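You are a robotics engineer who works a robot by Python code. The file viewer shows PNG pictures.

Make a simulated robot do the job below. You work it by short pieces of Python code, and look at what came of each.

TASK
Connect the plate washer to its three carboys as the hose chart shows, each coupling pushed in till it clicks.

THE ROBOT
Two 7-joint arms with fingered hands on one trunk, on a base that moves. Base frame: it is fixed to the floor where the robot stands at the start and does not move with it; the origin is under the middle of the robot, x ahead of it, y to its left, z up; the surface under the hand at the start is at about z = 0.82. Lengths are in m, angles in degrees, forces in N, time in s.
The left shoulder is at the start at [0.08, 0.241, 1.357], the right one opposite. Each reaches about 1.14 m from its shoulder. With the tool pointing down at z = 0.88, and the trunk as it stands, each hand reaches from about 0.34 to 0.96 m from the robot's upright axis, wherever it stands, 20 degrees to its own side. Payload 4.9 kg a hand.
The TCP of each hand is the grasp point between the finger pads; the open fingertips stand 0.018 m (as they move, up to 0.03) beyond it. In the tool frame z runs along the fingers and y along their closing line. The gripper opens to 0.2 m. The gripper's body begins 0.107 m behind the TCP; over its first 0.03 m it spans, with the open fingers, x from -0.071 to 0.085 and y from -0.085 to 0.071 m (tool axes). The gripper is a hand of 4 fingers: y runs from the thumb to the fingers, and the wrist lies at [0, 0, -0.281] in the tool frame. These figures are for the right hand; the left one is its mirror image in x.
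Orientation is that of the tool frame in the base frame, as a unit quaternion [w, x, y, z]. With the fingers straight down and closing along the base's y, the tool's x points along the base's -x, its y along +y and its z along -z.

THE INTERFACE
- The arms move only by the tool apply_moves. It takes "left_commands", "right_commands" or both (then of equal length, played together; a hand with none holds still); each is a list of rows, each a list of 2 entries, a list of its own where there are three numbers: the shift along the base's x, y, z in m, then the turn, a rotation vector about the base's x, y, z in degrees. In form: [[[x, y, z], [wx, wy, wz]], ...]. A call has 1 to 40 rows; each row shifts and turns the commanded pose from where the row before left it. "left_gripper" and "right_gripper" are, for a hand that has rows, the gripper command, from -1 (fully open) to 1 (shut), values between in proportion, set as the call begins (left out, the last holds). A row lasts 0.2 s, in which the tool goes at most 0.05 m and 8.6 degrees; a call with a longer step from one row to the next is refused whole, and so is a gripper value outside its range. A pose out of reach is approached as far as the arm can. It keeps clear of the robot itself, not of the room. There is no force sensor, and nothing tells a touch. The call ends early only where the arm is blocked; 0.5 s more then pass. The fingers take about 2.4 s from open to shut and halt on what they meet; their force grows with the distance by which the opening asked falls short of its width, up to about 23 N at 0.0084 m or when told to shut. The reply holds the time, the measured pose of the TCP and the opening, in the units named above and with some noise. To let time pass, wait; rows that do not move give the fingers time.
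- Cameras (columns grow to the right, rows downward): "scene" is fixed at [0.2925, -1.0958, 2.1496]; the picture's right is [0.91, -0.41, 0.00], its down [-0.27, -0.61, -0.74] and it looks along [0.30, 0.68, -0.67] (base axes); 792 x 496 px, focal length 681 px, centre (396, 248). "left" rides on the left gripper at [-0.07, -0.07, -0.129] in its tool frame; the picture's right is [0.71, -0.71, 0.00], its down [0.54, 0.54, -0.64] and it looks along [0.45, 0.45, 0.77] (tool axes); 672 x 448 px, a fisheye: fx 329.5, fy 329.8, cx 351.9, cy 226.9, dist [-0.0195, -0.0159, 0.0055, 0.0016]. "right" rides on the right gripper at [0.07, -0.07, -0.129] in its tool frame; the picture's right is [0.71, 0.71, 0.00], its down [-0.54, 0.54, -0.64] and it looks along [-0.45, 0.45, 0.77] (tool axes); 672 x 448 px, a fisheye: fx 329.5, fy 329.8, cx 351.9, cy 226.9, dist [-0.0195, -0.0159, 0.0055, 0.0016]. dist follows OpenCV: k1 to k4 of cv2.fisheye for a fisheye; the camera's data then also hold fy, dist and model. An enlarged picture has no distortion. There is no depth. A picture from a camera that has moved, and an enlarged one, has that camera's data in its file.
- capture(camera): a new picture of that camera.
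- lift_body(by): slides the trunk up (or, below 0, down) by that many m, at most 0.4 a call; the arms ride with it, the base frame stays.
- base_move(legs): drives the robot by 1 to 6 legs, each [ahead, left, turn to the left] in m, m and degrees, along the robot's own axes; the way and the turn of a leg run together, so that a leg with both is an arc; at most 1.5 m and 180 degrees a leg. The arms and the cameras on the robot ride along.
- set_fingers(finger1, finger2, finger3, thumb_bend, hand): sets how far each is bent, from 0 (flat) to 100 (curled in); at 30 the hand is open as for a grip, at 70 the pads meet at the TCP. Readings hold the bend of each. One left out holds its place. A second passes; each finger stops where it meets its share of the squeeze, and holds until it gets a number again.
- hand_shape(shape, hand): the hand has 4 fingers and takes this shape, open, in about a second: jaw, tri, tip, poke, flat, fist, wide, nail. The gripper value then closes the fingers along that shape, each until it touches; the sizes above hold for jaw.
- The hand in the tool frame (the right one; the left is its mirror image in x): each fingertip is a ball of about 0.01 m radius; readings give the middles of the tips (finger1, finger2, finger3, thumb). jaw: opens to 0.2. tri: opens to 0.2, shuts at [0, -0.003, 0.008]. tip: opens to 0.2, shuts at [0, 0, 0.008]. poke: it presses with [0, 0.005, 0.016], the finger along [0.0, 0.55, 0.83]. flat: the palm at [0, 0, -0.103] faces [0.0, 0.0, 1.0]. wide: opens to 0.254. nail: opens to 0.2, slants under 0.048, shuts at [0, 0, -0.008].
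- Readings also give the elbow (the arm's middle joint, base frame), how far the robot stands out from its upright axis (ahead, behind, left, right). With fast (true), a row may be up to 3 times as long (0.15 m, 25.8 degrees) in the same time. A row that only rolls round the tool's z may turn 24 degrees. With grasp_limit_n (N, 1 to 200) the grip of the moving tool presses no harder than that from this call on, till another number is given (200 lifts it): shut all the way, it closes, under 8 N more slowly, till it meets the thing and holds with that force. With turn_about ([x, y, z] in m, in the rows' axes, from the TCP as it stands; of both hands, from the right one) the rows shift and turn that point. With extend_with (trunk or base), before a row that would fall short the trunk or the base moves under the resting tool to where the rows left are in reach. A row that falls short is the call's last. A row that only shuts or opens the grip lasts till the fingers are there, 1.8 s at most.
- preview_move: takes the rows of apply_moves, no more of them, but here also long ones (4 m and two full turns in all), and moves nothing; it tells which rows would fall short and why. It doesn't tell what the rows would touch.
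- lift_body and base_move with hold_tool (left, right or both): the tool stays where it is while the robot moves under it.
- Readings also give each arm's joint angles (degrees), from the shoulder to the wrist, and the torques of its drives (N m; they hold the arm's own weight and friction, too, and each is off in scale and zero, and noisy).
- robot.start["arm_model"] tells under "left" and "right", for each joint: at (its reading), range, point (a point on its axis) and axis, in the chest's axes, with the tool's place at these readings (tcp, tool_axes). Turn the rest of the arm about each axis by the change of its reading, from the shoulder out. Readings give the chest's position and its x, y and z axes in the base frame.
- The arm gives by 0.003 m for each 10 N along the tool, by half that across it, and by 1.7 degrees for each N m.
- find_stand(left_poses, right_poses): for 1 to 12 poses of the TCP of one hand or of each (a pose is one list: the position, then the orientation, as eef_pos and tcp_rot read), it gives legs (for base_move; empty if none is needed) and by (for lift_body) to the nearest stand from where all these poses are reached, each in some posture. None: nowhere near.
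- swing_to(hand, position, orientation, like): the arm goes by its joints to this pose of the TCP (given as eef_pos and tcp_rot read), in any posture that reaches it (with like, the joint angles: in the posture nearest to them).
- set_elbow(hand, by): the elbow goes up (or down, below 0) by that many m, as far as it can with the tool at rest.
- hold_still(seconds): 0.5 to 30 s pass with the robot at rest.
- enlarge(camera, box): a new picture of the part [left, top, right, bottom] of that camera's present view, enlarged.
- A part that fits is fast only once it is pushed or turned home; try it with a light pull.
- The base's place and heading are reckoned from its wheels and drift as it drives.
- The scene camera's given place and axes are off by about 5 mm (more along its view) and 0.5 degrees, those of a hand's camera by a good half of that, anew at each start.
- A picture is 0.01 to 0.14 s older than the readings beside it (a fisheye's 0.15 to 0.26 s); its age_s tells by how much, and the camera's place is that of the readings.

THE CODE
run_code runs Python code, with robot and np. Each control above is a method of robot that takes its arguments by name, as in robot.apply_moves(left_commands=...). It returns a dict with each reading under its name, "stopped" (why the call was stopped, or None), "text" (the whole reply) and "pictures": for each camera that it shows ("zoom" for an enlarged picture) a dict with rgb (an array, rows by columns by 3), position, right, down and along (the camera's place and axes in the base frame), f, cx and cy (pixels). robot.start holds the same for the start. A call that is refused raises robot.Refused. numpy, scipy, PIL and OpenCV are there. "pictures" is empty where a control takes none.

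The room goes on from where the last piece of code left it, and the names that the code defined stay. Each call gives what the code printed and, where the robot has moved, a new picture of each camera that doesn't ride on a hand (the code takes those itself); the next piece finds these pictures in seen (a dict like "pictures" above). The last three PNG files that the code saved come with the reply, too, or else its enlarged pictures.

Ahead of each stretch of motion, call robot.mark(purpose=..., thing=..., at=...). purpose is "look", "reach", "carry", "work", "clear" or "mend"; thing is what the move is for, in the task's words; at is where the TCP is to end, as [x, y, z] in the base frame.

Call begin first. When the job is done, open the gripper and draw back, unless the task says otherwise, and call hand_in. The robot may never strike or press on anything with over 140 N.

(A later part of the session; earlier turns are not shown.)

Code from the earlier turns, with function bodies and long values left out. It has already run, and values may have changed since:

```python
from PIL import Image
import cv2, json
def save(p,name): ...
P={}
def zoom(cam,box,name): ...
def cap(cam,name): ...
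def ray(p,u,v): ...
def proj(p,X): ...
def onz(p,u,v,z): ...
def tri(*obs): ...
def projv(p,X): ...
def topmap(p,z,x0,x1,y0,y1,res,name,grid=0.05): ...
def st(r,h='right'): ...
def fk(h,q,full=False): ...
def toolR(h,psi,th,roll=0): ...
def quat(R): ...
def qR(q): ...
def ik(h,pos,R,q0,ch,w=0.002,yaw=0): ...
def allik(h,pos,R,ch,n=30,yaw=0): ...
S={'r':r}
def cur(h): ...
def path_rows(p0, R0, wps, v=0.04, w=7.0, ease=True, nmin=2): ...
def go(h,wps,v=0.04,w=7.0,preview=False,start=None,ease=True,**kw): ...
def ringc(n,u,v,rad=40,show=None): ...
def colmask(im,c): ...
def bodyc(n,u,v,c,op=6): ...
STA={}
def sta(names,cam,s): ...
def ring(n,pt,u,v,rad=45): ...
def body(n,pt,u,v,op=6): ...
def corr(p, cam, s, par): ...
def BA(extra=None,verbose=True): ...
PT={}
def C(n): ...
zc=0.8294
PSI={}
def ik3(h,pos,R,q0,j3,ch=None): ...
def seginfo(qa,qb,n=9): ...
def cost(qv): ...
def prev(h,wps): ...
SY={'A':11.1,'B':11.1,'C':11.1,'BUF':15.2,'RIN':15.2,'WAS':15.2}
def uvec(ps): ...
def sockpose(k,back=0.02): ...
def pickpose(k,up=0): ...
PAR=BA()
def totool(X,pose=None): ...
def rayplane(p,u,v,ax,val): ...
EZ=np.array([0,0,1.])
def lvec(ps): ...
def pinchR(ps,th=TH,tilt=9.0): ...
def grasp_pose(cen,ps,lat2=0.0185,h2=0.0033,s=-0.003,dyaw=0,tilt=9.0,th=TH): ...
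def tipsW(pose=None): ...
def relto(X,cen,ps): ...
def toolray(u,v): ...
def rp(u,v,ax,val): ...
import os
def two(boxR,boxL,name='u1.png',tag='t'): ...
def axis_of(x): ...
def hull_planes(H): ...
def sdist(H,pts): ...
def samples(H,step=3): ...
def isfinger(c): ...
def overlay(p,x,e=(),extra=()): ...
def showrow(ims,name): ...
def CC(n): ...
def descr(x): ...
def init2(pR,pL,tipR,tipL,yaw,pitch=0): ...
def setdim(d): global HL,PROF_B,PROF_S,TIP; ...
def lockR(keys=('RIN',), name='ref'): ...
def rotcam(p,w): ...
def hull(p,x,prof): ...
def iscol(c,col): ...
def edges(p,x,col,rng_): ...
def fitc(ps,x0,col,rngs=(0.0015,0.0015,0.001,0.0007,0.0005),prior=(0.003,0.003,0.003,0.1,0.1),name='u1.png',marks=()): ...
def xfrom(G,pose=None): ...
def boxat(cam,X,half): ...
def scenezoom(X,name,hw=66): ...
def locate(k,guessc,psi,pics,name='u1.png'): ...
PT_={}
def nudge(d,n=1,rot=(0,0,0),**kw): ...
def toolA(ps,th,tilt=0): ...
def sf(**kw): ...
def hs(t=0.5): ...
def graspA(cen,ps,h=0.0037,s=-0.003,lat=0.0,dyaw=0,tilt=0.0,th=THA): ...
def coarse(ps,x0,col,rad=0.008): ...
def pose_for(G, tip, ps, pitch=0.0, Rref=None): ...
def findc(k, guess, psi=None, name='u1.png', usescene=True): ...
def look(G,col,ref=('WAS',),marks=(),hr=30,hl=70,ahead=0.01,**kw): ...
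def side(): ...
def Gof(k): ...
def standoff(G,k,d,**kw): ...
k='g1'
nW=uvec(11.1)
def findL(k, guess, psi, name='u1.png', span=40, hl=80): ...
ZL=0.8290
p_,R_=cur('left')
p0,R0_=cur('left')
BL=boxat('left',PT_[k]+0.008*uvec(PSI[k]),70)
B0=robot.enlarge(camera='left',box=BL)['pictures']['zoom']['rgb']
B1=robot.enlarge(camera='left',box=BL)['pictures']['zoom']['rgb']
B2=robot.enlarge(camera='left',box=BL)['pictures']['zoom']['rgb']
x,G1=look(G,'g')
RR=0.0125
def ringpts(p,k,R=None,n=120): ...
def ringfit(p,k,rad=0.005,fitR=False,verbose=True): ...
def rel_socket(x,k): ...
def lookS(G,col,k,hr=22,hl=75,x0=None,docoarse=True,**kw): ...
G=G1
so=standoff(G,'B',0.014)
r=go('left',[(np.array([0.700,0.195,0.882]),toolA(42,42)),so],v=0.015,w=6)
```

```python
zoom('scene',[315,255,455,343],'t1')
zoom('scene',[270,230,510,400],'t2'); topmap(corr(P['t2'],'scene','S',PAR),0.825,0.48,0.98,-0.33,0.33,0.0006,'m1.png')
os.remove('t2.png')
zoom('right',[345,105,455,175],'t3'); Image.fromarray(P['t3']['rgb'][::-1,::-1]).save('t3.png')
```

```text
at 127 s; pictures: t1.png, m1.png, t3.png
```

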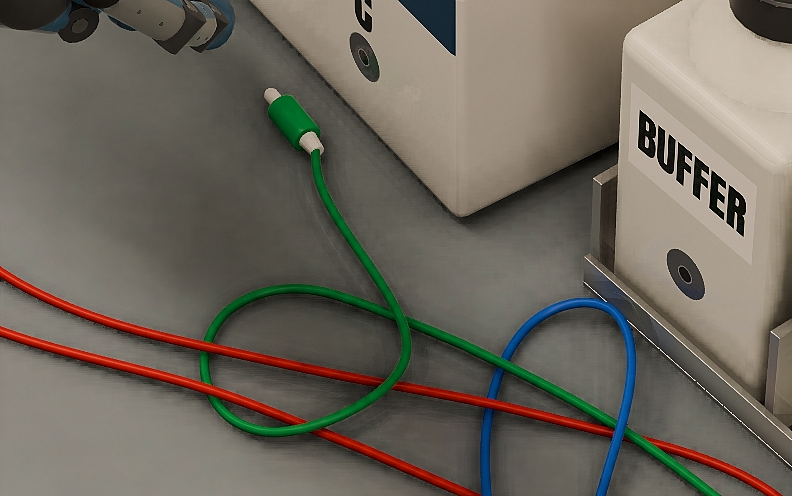

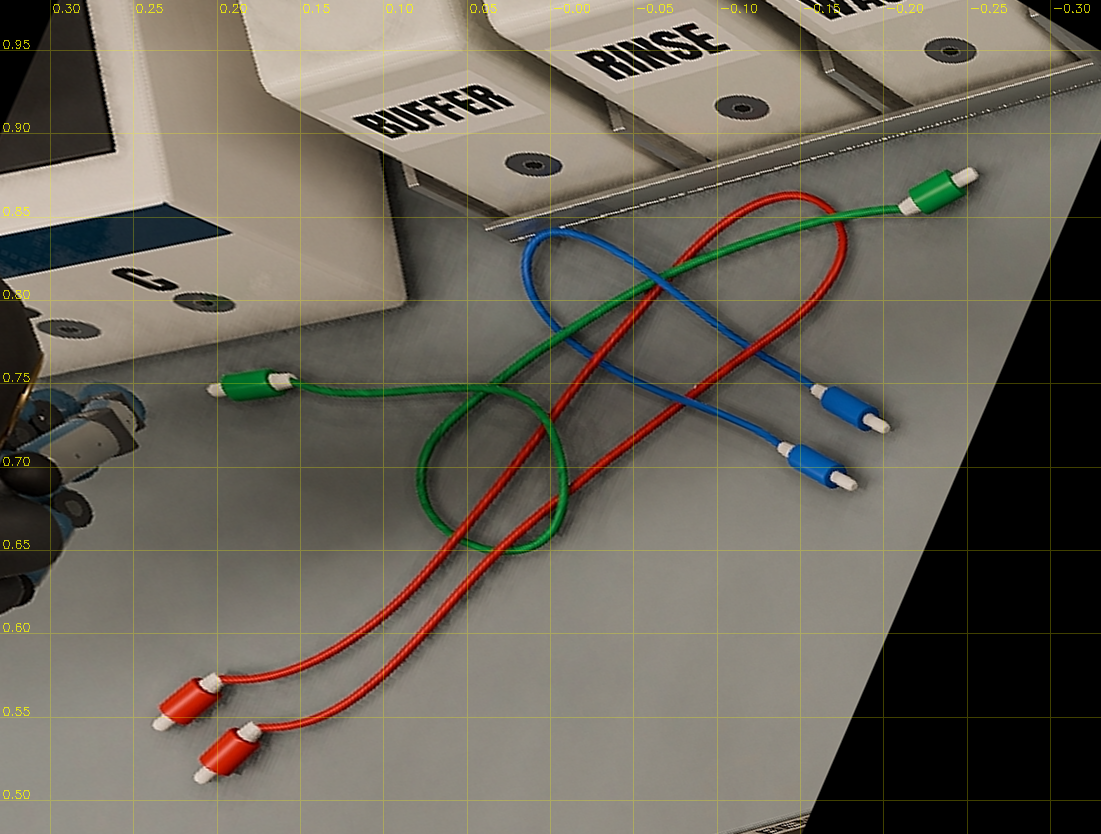

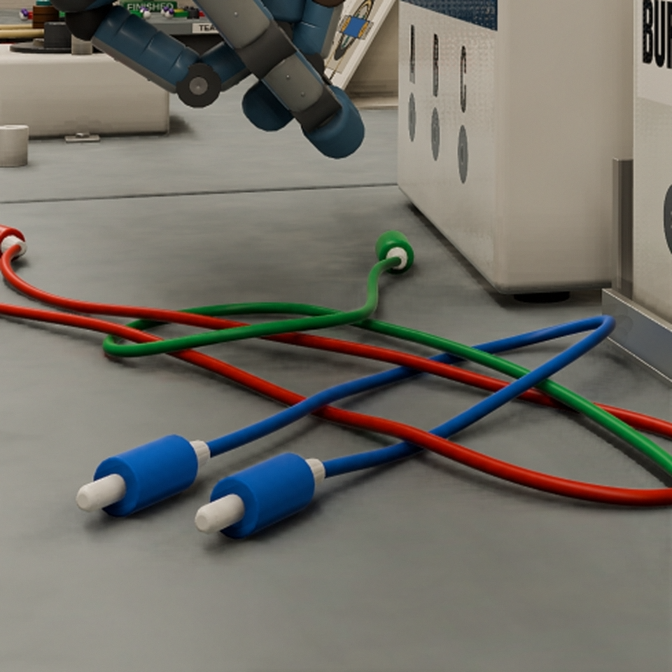

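```python
import os
p=robot.enlarge(camera='scene',box=[330,90,660,297])['pictures']['zoom']; P['ov']=p; STA['ov']=('scene','S')
print(proj(P['S1'],[0.7,0.0,0.83]),proj(P['S1'],[0.5,0.3,0.83]),proj(P['S1'],[0.9,-0.3,0.83]))
Image.fromarray(p['rgb']).save('u1.png')
a=robot.capture(camera='left')['pictures']['left']; b=robot.capture(camera='right')['pictures']['right']
Image.fromarray(np.hstack([a['rgb'],b['rgb'][::-1,::-1]])).save('u2.png')
print(S['r']['text'])
```

```text
[367.3257 327.1163] [259.7982 274.8137] [494.0505 388.7568]
clock: 127.0
left_eef_pos: [0.7136, 0.2263, 0.8862]
left_tcp_rot: [-0.249, 0.702, -0.631, 0.218]
left_opening: 0.0254
left_shape: fingers
left_bend: [69.0, 100.0, 69.0, 87.0]
left_fingertips: [[-0.0122, 0.0001, 0.0078], [0.0005, -0.0238, -0.0649], [0.0116, 0.0005, 0.0077], [0.0006, 0.0209, -0.0234]]
left_joint angles: [-27.7, 90.0, 128.3, 126.3, -24.3, -72.2, 63.5]
left_joint torques: [-1.3, 27.79, -10.05, 1.74, 1.63, -0.86, -0.8]
left_elbow: [0.5897, -0.14, 1.331]
right_eef_pos: [0.8082, -0.528, 0.9859]
right_tcp_rot: [0.186, -0.313, 0.839, 0.406]
right_opening: 0.1399
right_shape: fingers
right_bend: [30.0, 30.0, 100.0, 32.0]
right_fingertips: [[0.1088, 0.0001, 0.0088], [-0.0002, 0.1087, 0.0077], [0.026, -0.0001, -0.0562], [-0.0005, -0.1098, 0.0084]]
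right_joint angles: [64.0, 53.2, -67.9, 81.1, 101.2, -89.5, -120.1]
right_joint torques: [0.28, 29.27, 13.55, 10.05, 1.38, 0.46, 0.08]
right_elbow: [0.3779, -0.755, 1.0988]
left joints allow a turn about the tool's z of: [330.0, -130.0]
trunk travel left (down, up): [-0.375, 0.465]
robot x, y, heading: [0.1036, -0.2034, 0.2]
stands out: [0.799, 0.3, 0.514, 0.646]
chest position: [0.1064, -0.2055, 1.3551]
chest axes: [[1.0, 0.002, -0.0045], [-0.002, 1.0, 0.0016], [0.0045, -0.0016, 1.0]]
at 127 s; pictures: u1.png, u2.png
```

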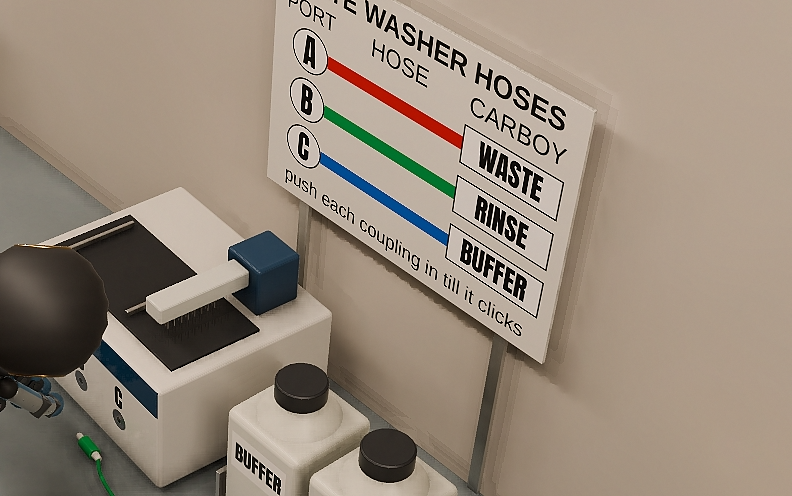

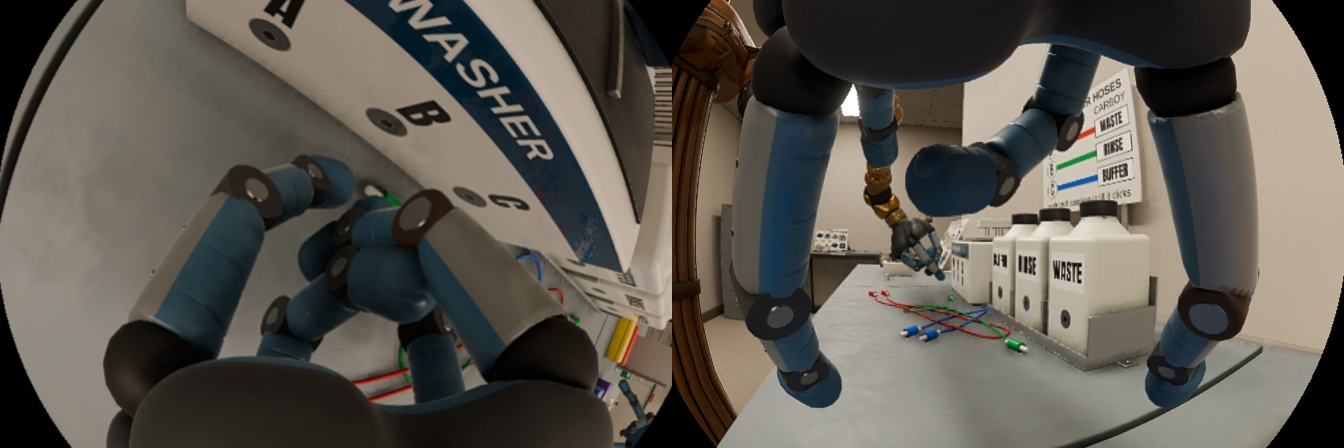

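```python
p=robot.enlarge(camera='scene',box=[245,240,525,415])['pictures']['zoom']; P['ov']=p; STA['ov']=('scene','S')
Image.fromarray(p['rgb']).resize((1188,744),Image.LANCZOS).save('u1.png')
im=topmap(CC('ov'),0.826,0.48,0.96,-0.36,0.36,0.0006,'u2.png')
```

```text
at 127 s; pictures: u1.png, u2.png
```

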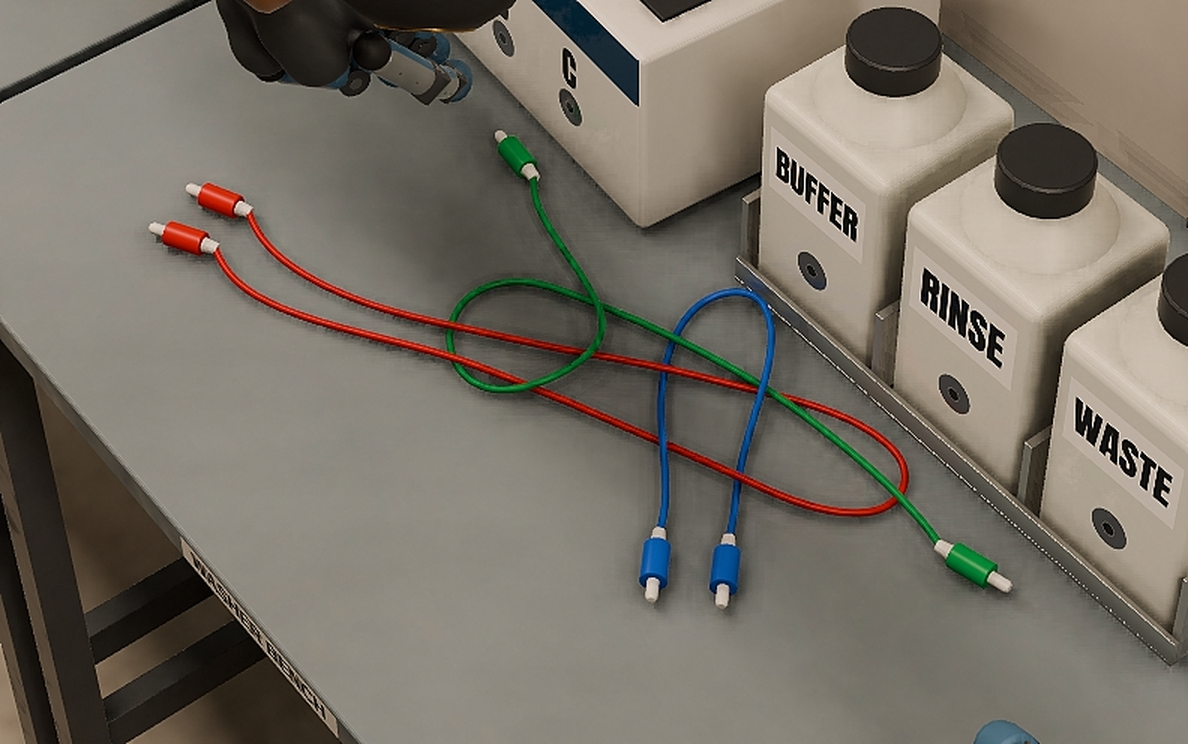

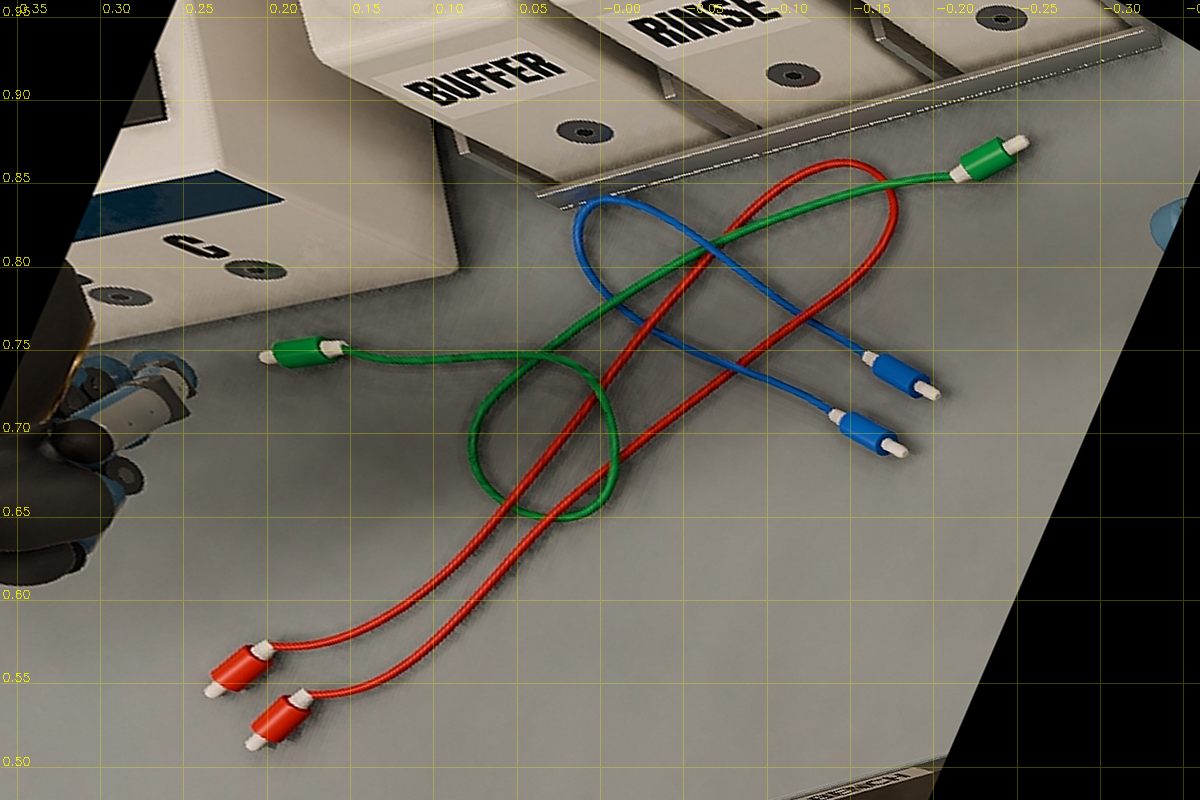

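```python
S['w']=lockR(('WAS',))
x=findc('g1',(0.749,0.182),psi=97)
print(PT_['g1'],PSI['g1'],0.7947-nW@PT_['g1'])
```

```text
WAS [  344.3   356.8 10689. ] [344.8 371. ]
edge pts [[76, 0], [66, 14]] med 0.15 scale [0.991 0.991] off [-0.3  0.2 -0.2  0.3]
g1 [0.748  0.173  0.8295] [97.8877  0.5007]
[0.748  0.173  0.8295] 97.88767884097078 0.027421655452974703
at 127 s; pictures: u1.png
```

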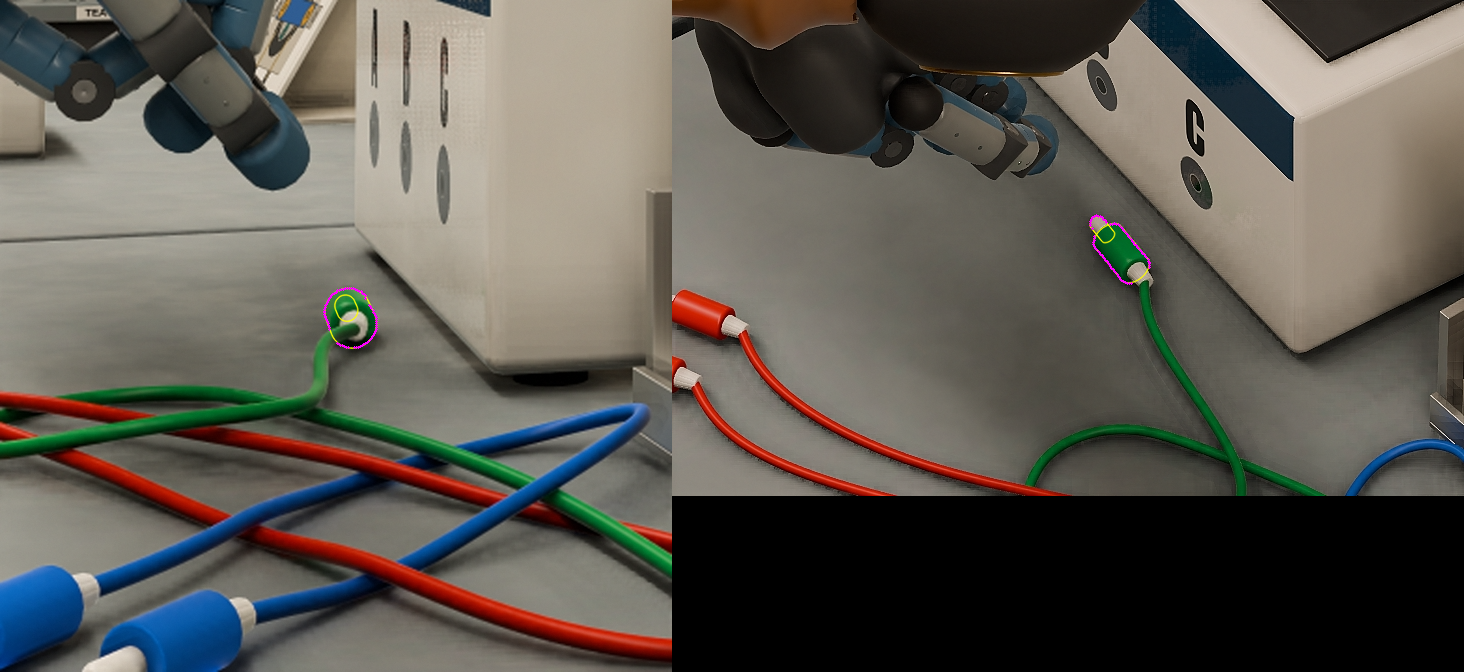

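```python
c=PT_['g1'].copy(); c[2]=zc; ps=PSI['g1']
pn,Rn=graspA(c,ps,h=0.0035,s=0,dyaw=-60,th=42)
prev('left',[(pn+0.02*EZ-0.003*nW,Rn),(pn,Rn)])
robot.mark(purpose='mend',thing='green hose coupling',at=pn.tolist())
sf(finger1=62.3,finger3=62.3)
r=go('left',[(pn+0.035*EZ-0.008*nW,Rn),(pn+0.016*EZ,Rn)],v=0.03)
st(r,'left'); print(relto(tipsW(),c,ps)); print(0.7947-tipsW()@nW)
S['w']=lockR(('WAS',))
two(boxat('right',c+0.01*EZ,30),boxat('left',c,80),'u1.png')
```

```text
every row is in reach
left fingertips at the last pose, as now bent (base frame): [[0.74, 0.182, 0.833], [0.723, 0.154, 0.903], [0.755, 0.163, 0.833], [0.718, 0.15, 0.843]]
128.3 [62.0, 100.0, 62.0, 86.0] [[-0.0289, 0.0006, 0.0096], [0.0005, -0.0238, -0.0649], [0.0286, -0.0001, 0.0088], [0.0001, 0.0205, -0.0259]]
t 130.4 stop None pos [0.7419, 0.1683, 0.8543] q [-0.323, 0.838, -0.409, 0.162] open 0.0335 bend [62.0, 100.0, 62.0, 85.0]
 tips [[-0.0296, -0.0001, 0.0089], [-0.0005, -0.024, -0.0663], [0.0299, -0.0003, 0.0091], [0.0007, 0.0208, -0.0247]] J [-40.2, 94.7, 138.7, 120.3, 0.0, -35.4, 78.2]
[[ 24.8  16.1  18.2]
 [-16.4  30.5  90.1]
 [-26.6 -13.8  18.6]
 [-20.4  34.1  29.1]]
[0.0421 0.0588 0.0151 0.0626]
WAS [  344.3   356.8 10691. ] [344.4 370. ]
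at 130 s; pictures: scene, u1.png
```

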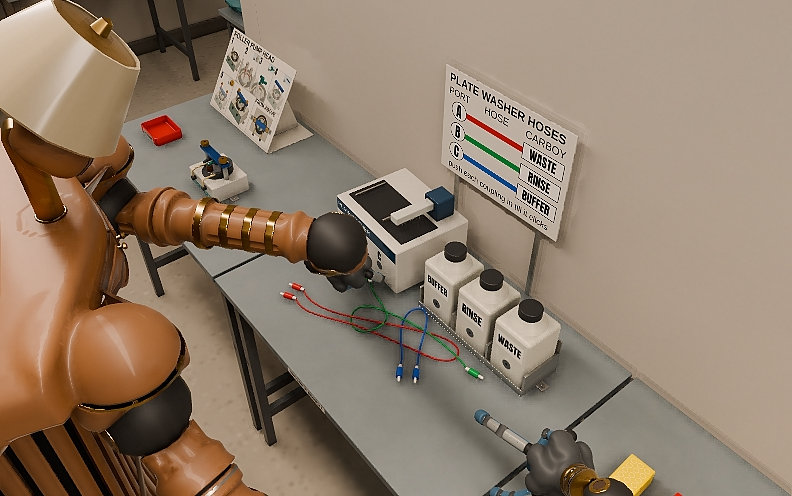

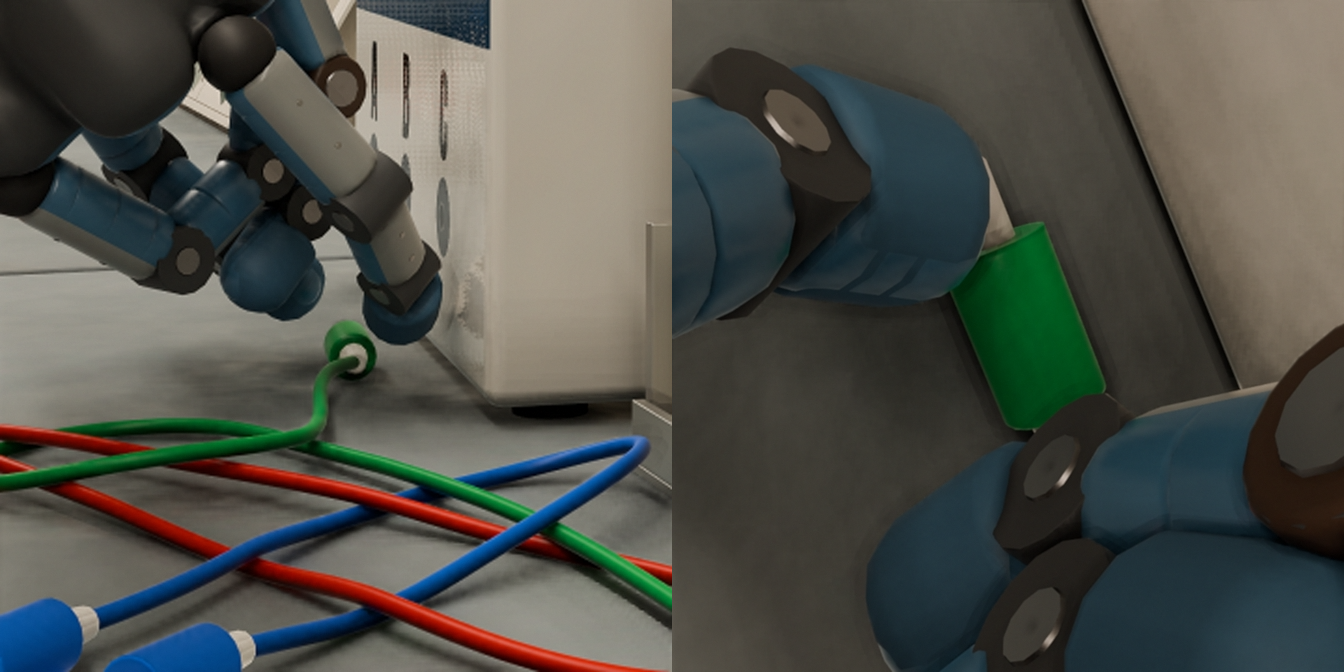

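```python
nudge(-0.0145*EZ-0.0005*lvec(ps),3)
print(relto(tipsW(),c,ps)[[0,2]])
sf(finger1=64.6,finger3=64.6)
print(relto(tipsW(),c,ps)[[0,2]])
S['w']=lockR(('WAS',))
two(boxat('right',c+0.01*EZ,24),boxat('left',c,80),'u1.png')
```

```text
[[ 24.5  14.9   4.3]
 [-26.9 -15.1   4.7]]
132.8 [64.0, 100.0, 64.0, 87.0] [[-0.0247, 0.0003, 0.0092], [-0.0001, -0.0236, -0.0644], [0.0249, 0.0005, 0.0092], [-0.0004, 0.021, -0.0234]]
[[ 20.   12.4   3.9]
 [-23.1 -12.2   4.1]]
WAS [  344.1   356.7 10695. ] [345.  370.5]
at 133 s; pictures: scene, u1.png
```

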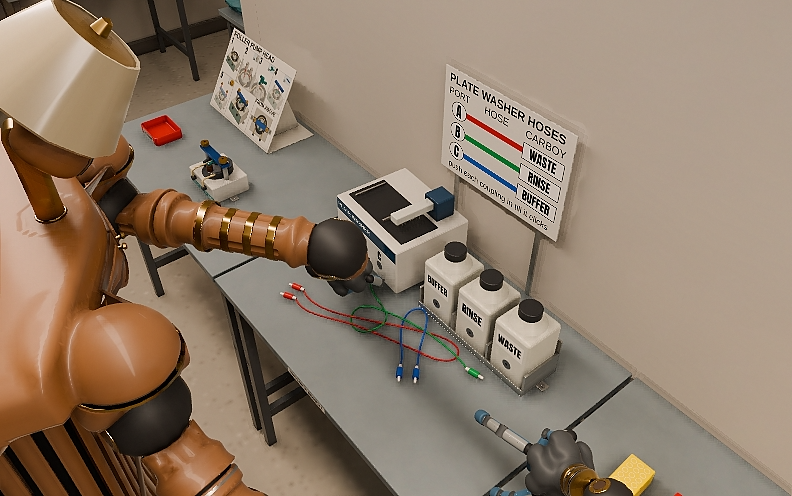

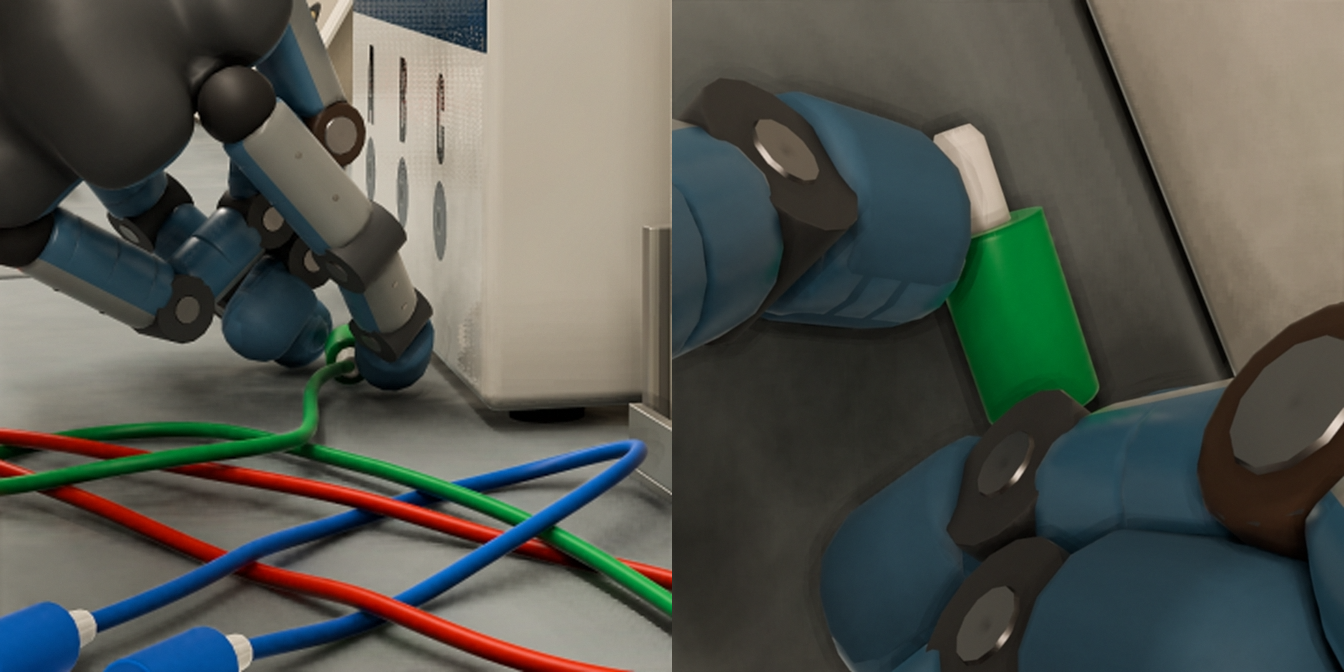

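```python
def overview(name='u2.png',box=(245,240,525,415)):
    p=robot.enlarge(camera='scene',box=list(box))['pictures']['zoom']; P['ov']=p; STA['ov']=('scene','S')
    Image.fromarray(p['rgb']).resize((1188,744),Image.LANCZOS).save(name)
c1=np.array([0.705,0.255,zc])
p1,R1=graspA(c1,88,h=0.0037,s=0,dyaw=-60,th=42)
pm,Rm=graspA([0.728,0.195,zc],95,h=0.0037,s=0,dyaw=-60,th=42)
robot.mark(purpose='mend',thing='green hose coupling',at=p1.tolist())
r=go('left',[(pm,Rm),(p1,R1)],v=0.012)
st(r,'left'); print(relto(tipsW(),c1,88)[[0,2]])
S['w']=lockR(('WAS',))
two(boxat('right',c1+0.01*EZ,24),boxat('left',c1,80),'u1.png'); overview()
```

```text
t 135.3 stop None pos [0.7014, 0.2537, 0.8384] q [-0.306, 0.802, -0.48, 0.18] open 0.0295 bend [64.0, 100.0, 65.0, 87.0]
 tips [[-0.0247, 0.0003, 0.0092], [-0.0001, -0.0236, -0.0644], [0.0217, 0.0003, 0.0072], [0.0005, 0.0213, -0.0219]] J [-30.6, 86.7, 135.3, 123.2, -7.2, -56.4, 74.3]
[[ 22.9  11.    2. ]
 [-17.8 -11.3   3.3]]
WAS [  344.1   356.6 10692. ] [345.2 371. ]
at 136 s; pictures: scene, u1.png, u2.png
```

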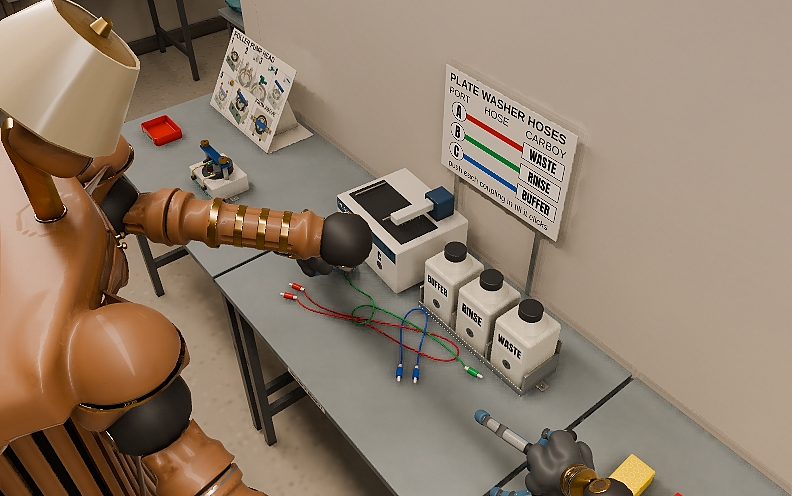

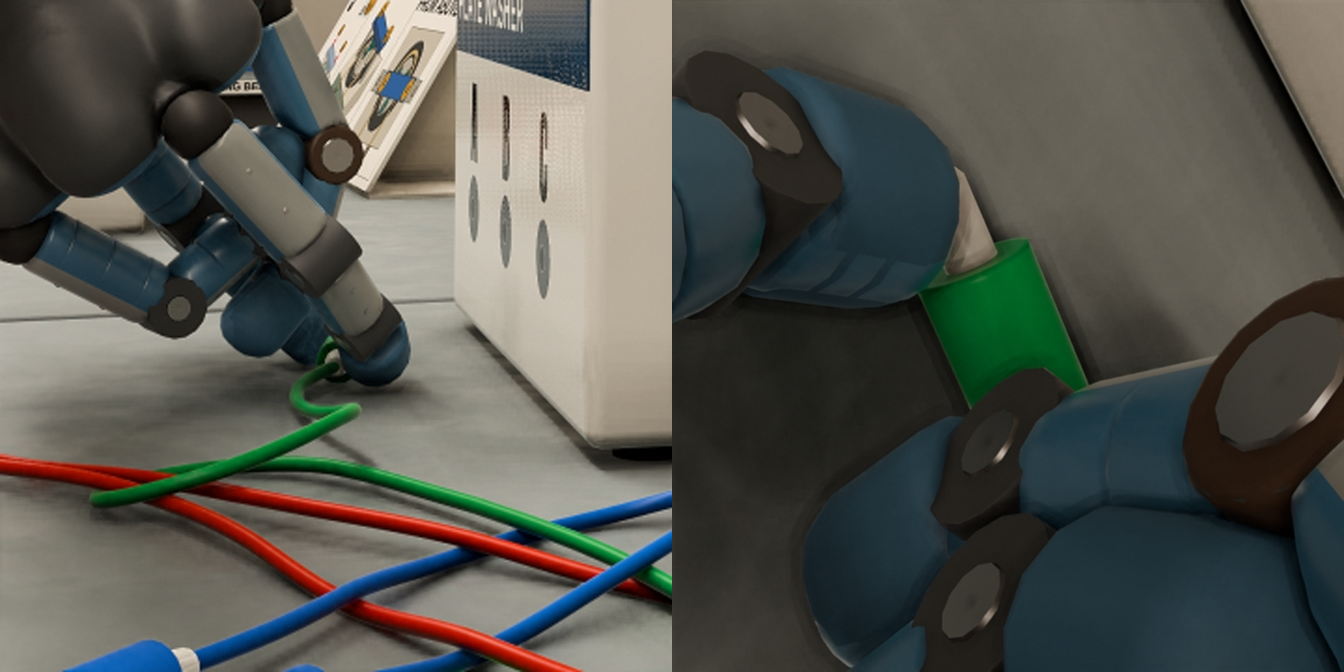

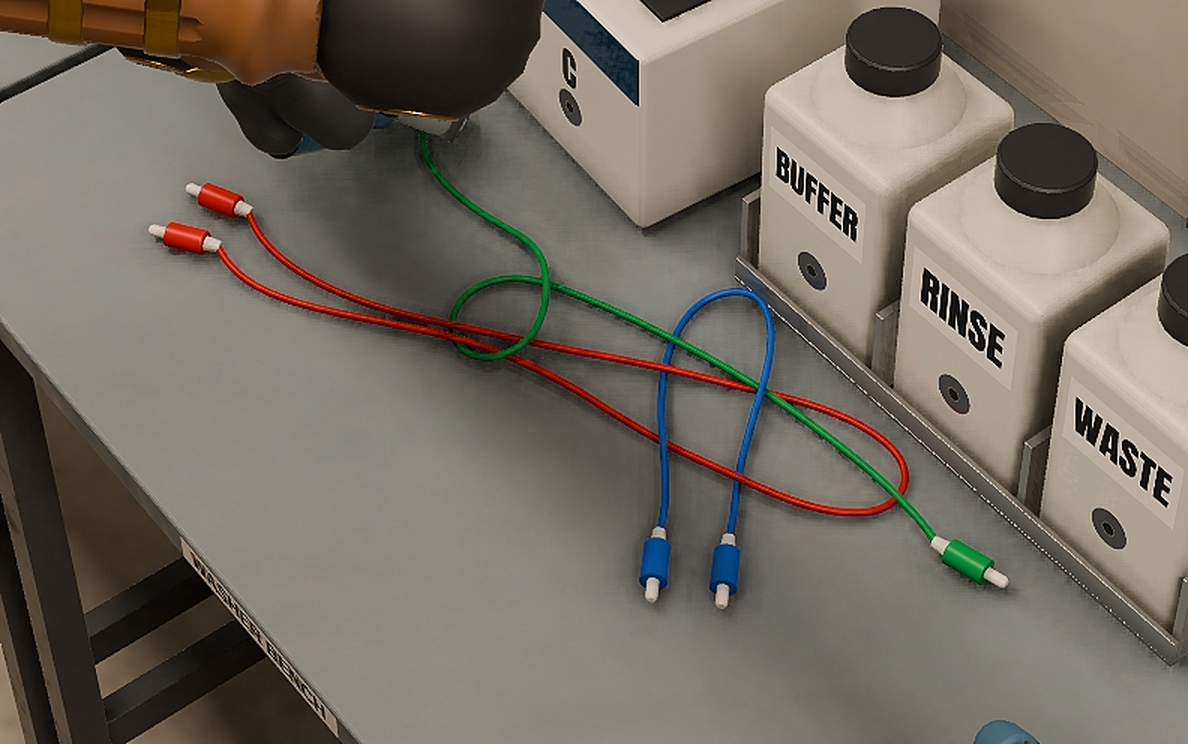

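```python
x=findL('g1',(0.705,0.252),88,span=20)
print(relto(tipsW(),PT_['g1'],PSI['g1']))
print(ZL)
```

```text
edge pts [[168, 21]] med 0.03 scale [1.006] off [0. 0.]
g1 [0.7039 0.2541 0.8294] 90.4584881830858
[[ 24.2   8.8   2. ]
 [-12.3  24.6  72.8]
 [-17.5 -11.7   3.3]
 [-15.1  29.2  11.2]]
0.829
at 136 s; pictures: u1.png
```

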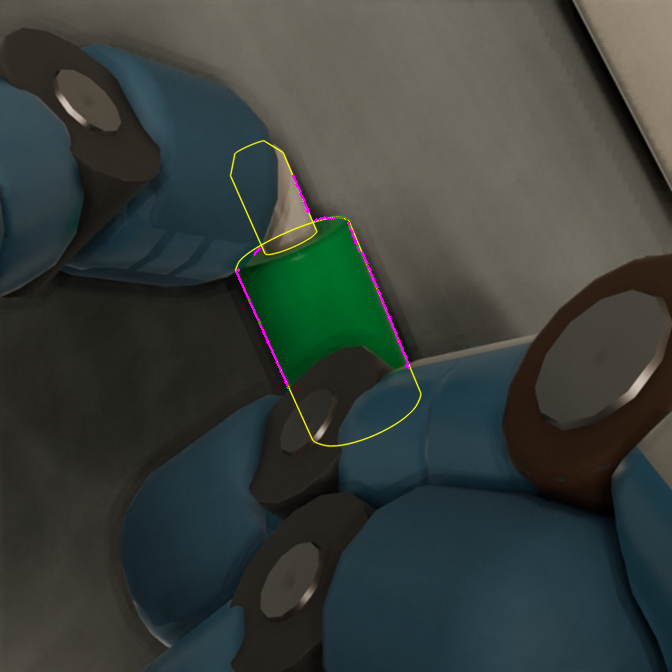

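```python
c2=np.array([0.690,0.262,zc])
p2,R2=graspA(c2,32,h=0.0040,s=0,dyaw=-60,th=42)
prev('left',[(p2,R2)])
robot.mark(purpose='mend',thing='green hose coupling',at=p2.tolist())
r=go('left',[(p2,R2)],v=0.012,w=5)
st(r,'left'); print(relto(tipsW(),c2,32)[[0,2]])
S['w']=lockR(('WAS',))
two(boxat('right',c2+0.01*EZ,24),boxat('left',c2,80),'u1.png'); overview()
```

```text
every row is in reach
left fingertips at the last pose, as now bent (base frame): [[0.701, 0.283, 0.834], [0.661, 0.277, 0.905], [0.678, 0.239, 0.835], [0.657, 0.279, 0.844]]
t 139.1 stop None pos [0.685, 0.2627, 0.8412] q [0.184, -0.479, 0.801, -0.309] open 0.0317 bend [63.0, 100.0, 65.0, 87.0]
 tips [[-0.0247, -0.0007, 0.0099], [-0.0001, -0.0236, -0.0644], [0.0218, 0.0012, 0.0086], [0.0001, 0.0213, -0.0227]] J [-16.9, 66.1, 115.0, 111.8, -26.4, -106.7, 49.3]
[[ 21.1   9.3   4.9]
 [-20.4 -11.8   4.6]]
WAS [  343.5   356.1 10689. ] [350.3 363.1]
at 139 s; pictures: scene, u1.png, u2.png
```

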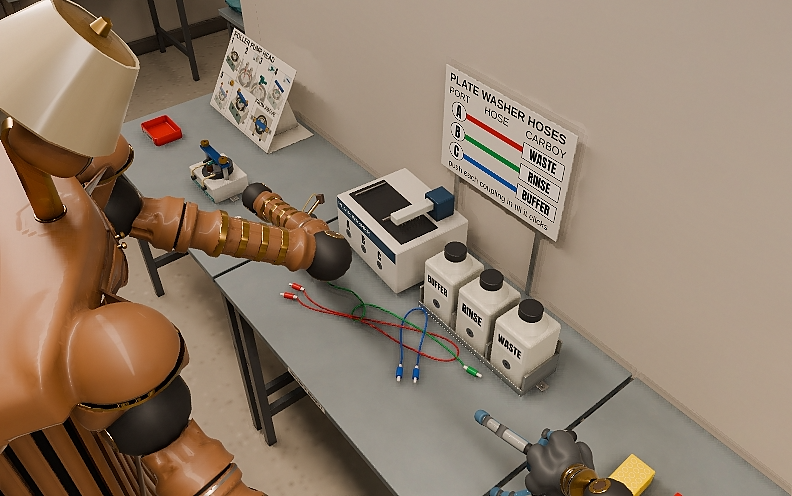

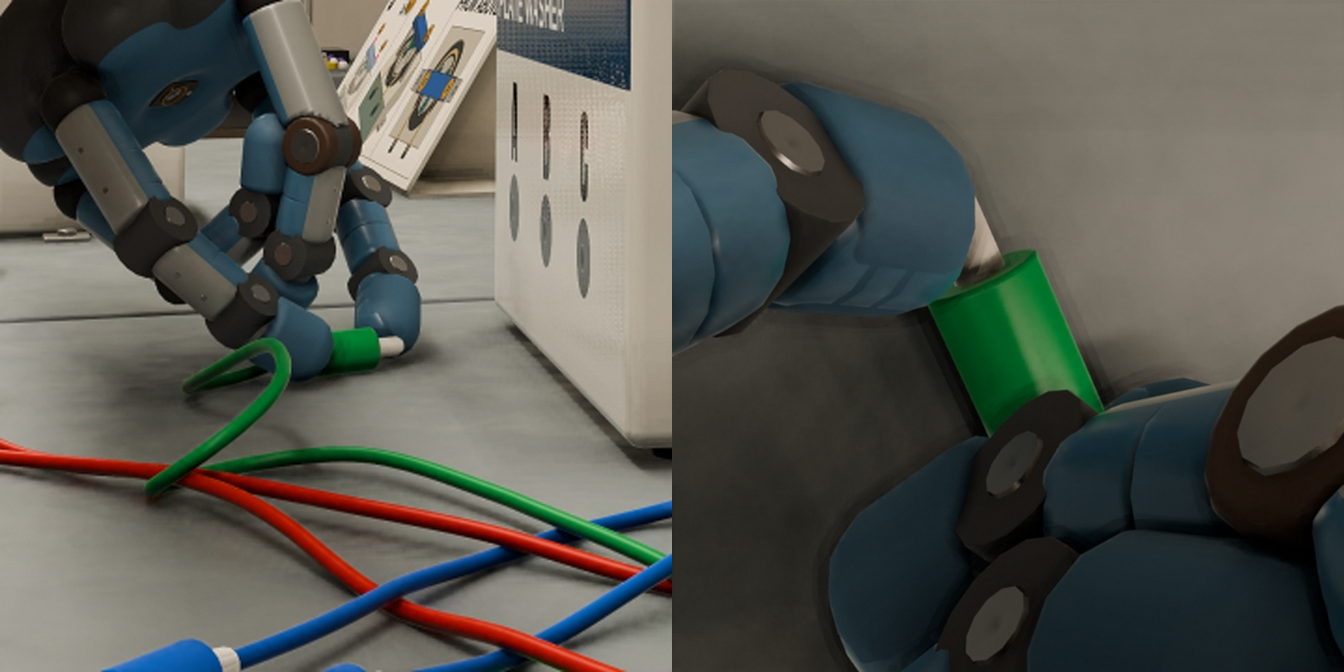

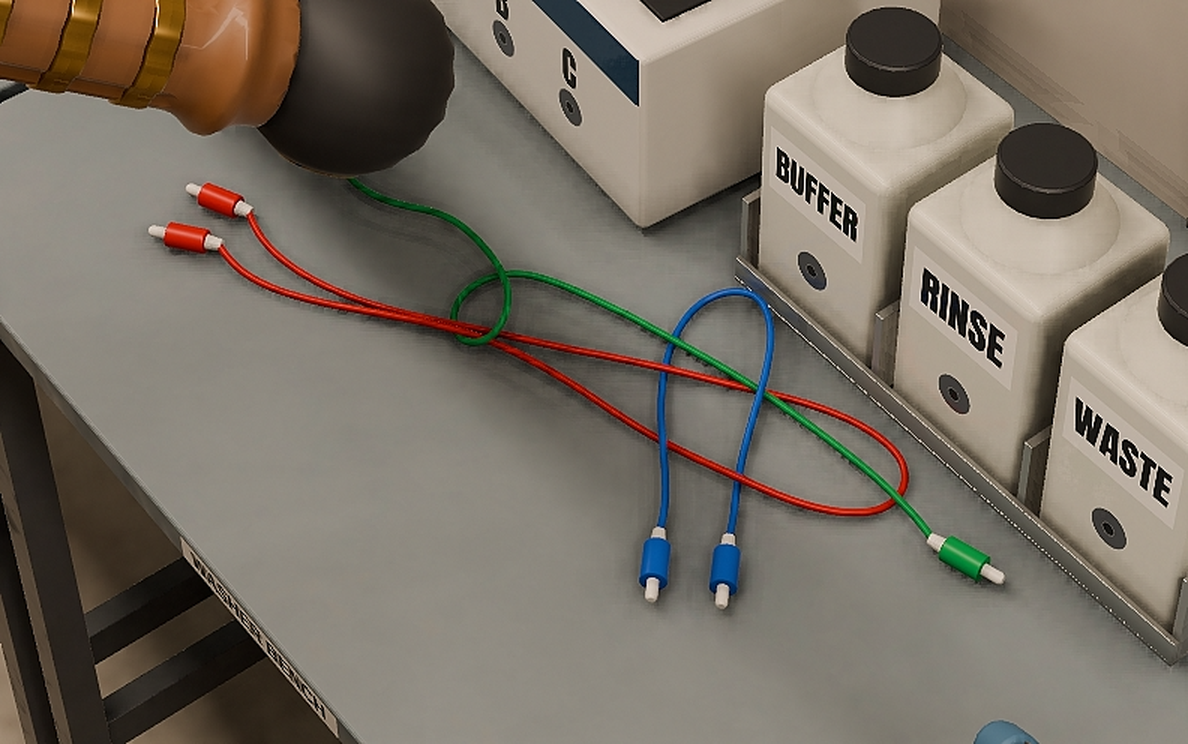

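```python
sf(finger1=62.3,finger3=62.3)
S['w']=lockR(('WAS',))
x=findL('g1',(0.688,0.260),34,span=40)
print(relto(tipsW(),PT_['g1'],PSI['g1']))
two(boxat('right',c2+0.01*EZ,24),boxat('left',c2,80),'u2.png')
```

```text
140.4 [62.0, 100.0, 62.0, 86.0] [[-0.028, -0.0005, 0.0097], [0.0004, -0.0244, -0.0667], [0.0275, 0.0023, 0.0095], [-0.0001, 0.0206, -0.0237]]
WAS [  343.6   356.2 10684. ] [350.7 362.7]
edge pts [[201, 38]] med 0.01 scale [1.001] off [0. 0.]
g1 [0.6928 0.263  0.8294] 33.45113792025532
[[ 22.2  13.    5.1]
 [-18.8  28.9  77.8]
 [-27.6 -11.5   3.4]
 [-20.5  33.1  15.8]]
at 141 s; pictures: scene, u1.png, u2.png
```

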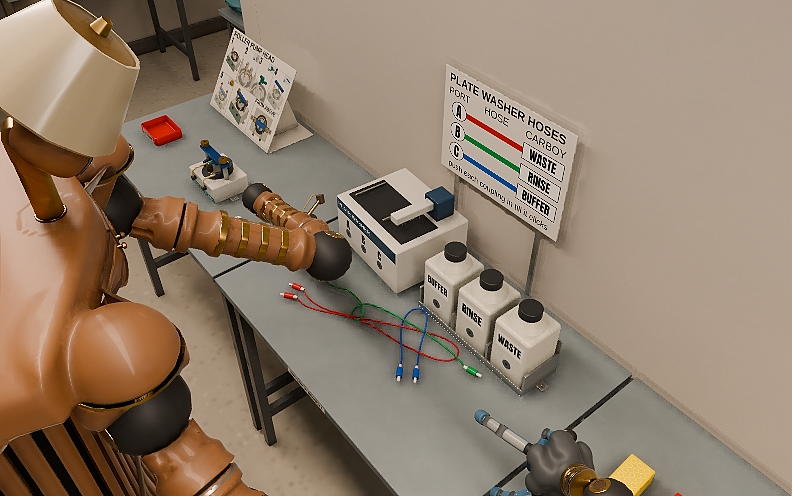

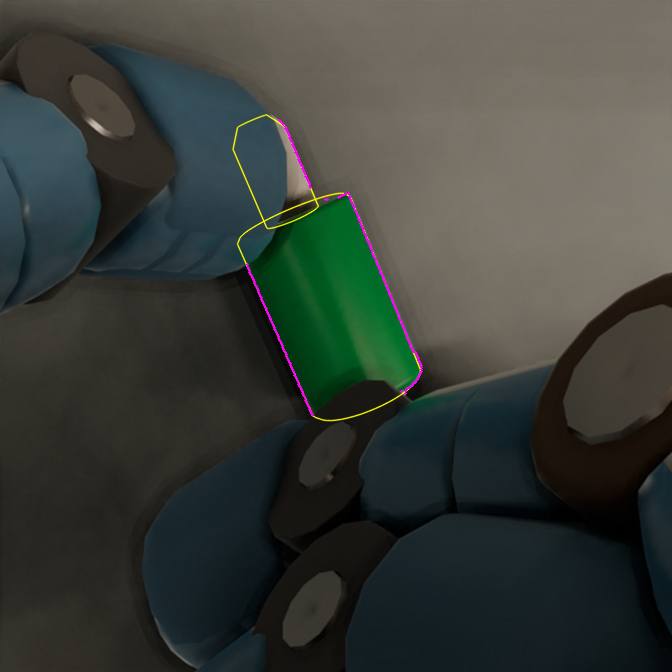

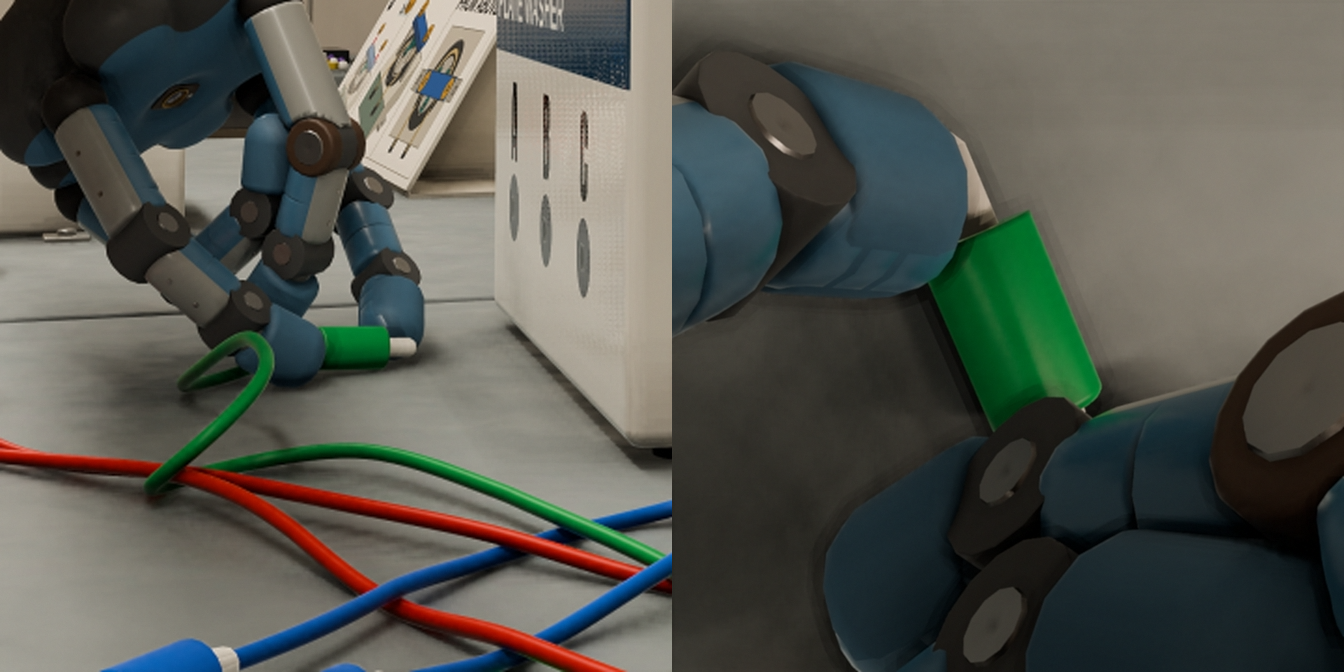

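```python
pr,Rr=cur('right'); T=pr+np.array(S['r']['right_fingertips'])@Rr.T
ims=[]
for i in (1,2,3):
    try:
        p=robot.enlarge(camera='right',box=boxat('right',T[i],50))['pictures']['zoom']; ims.append(p['rgb'])
    except Exception as e: print(e)
Image.fromarray(np.hstack(ims)).save('u1.png')
p=robot.enlarge(camera='scene',box=[420,400,572,495])['pictures']['zoom']; Image.fromarray(p['rgb']).save('u2.png')
tl=tipsW()
a=robot.enlarge(camera='right',box=boxat('right',(tl[0]+tl[2])/2+0.012*EZ,14))['pictures']['zoom']; Image.fromarray(a['rgb'][::-1,::-1]).save('u3.png')
```

```text
at 141 s; pictures: u2.png, u3.png
```

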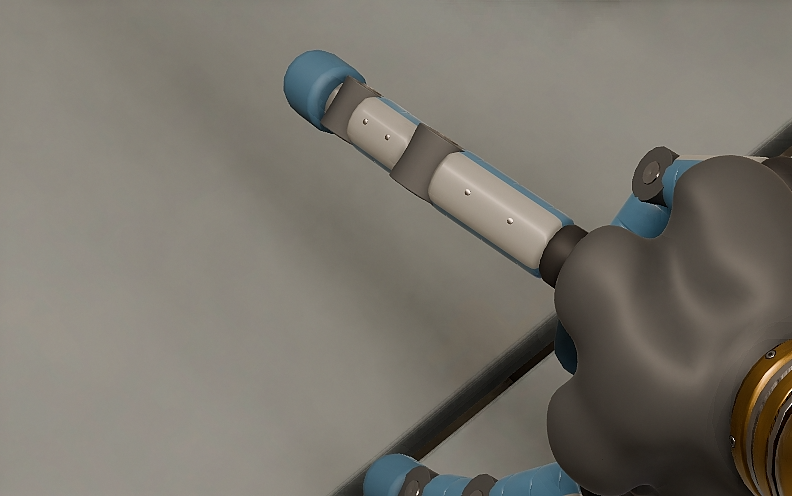

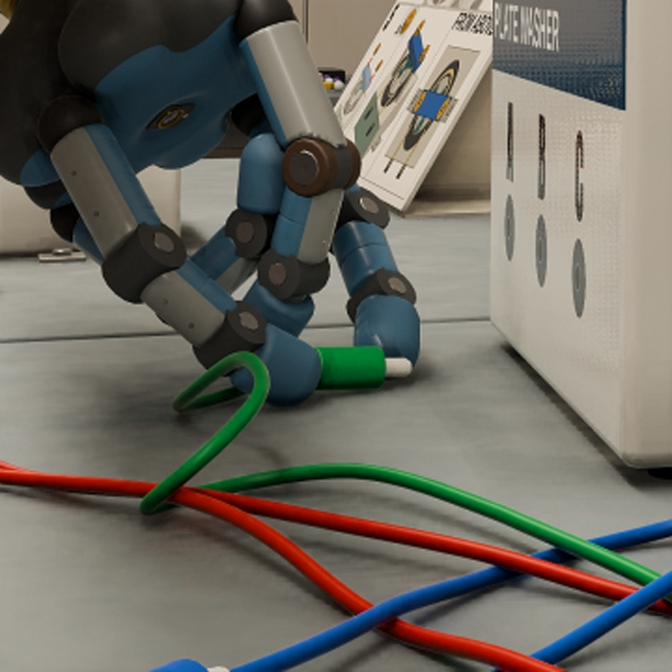

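View /tmp/u1.png

```text
The path /tmp/u1.png does not exist. Please provide a valid path.
```

```python
print(os.getcwd(),len(ims),[i.shape for i in ims])
Image.fromarray(np.hstack(ims)).resize((1512,504)).save('u4.png')
```

```text
/workdir/runs/start0 3 [(672, 672, 3), (672, 672, 3), (672, 672, 3)]
at 141 s; pictures: u4.png
```

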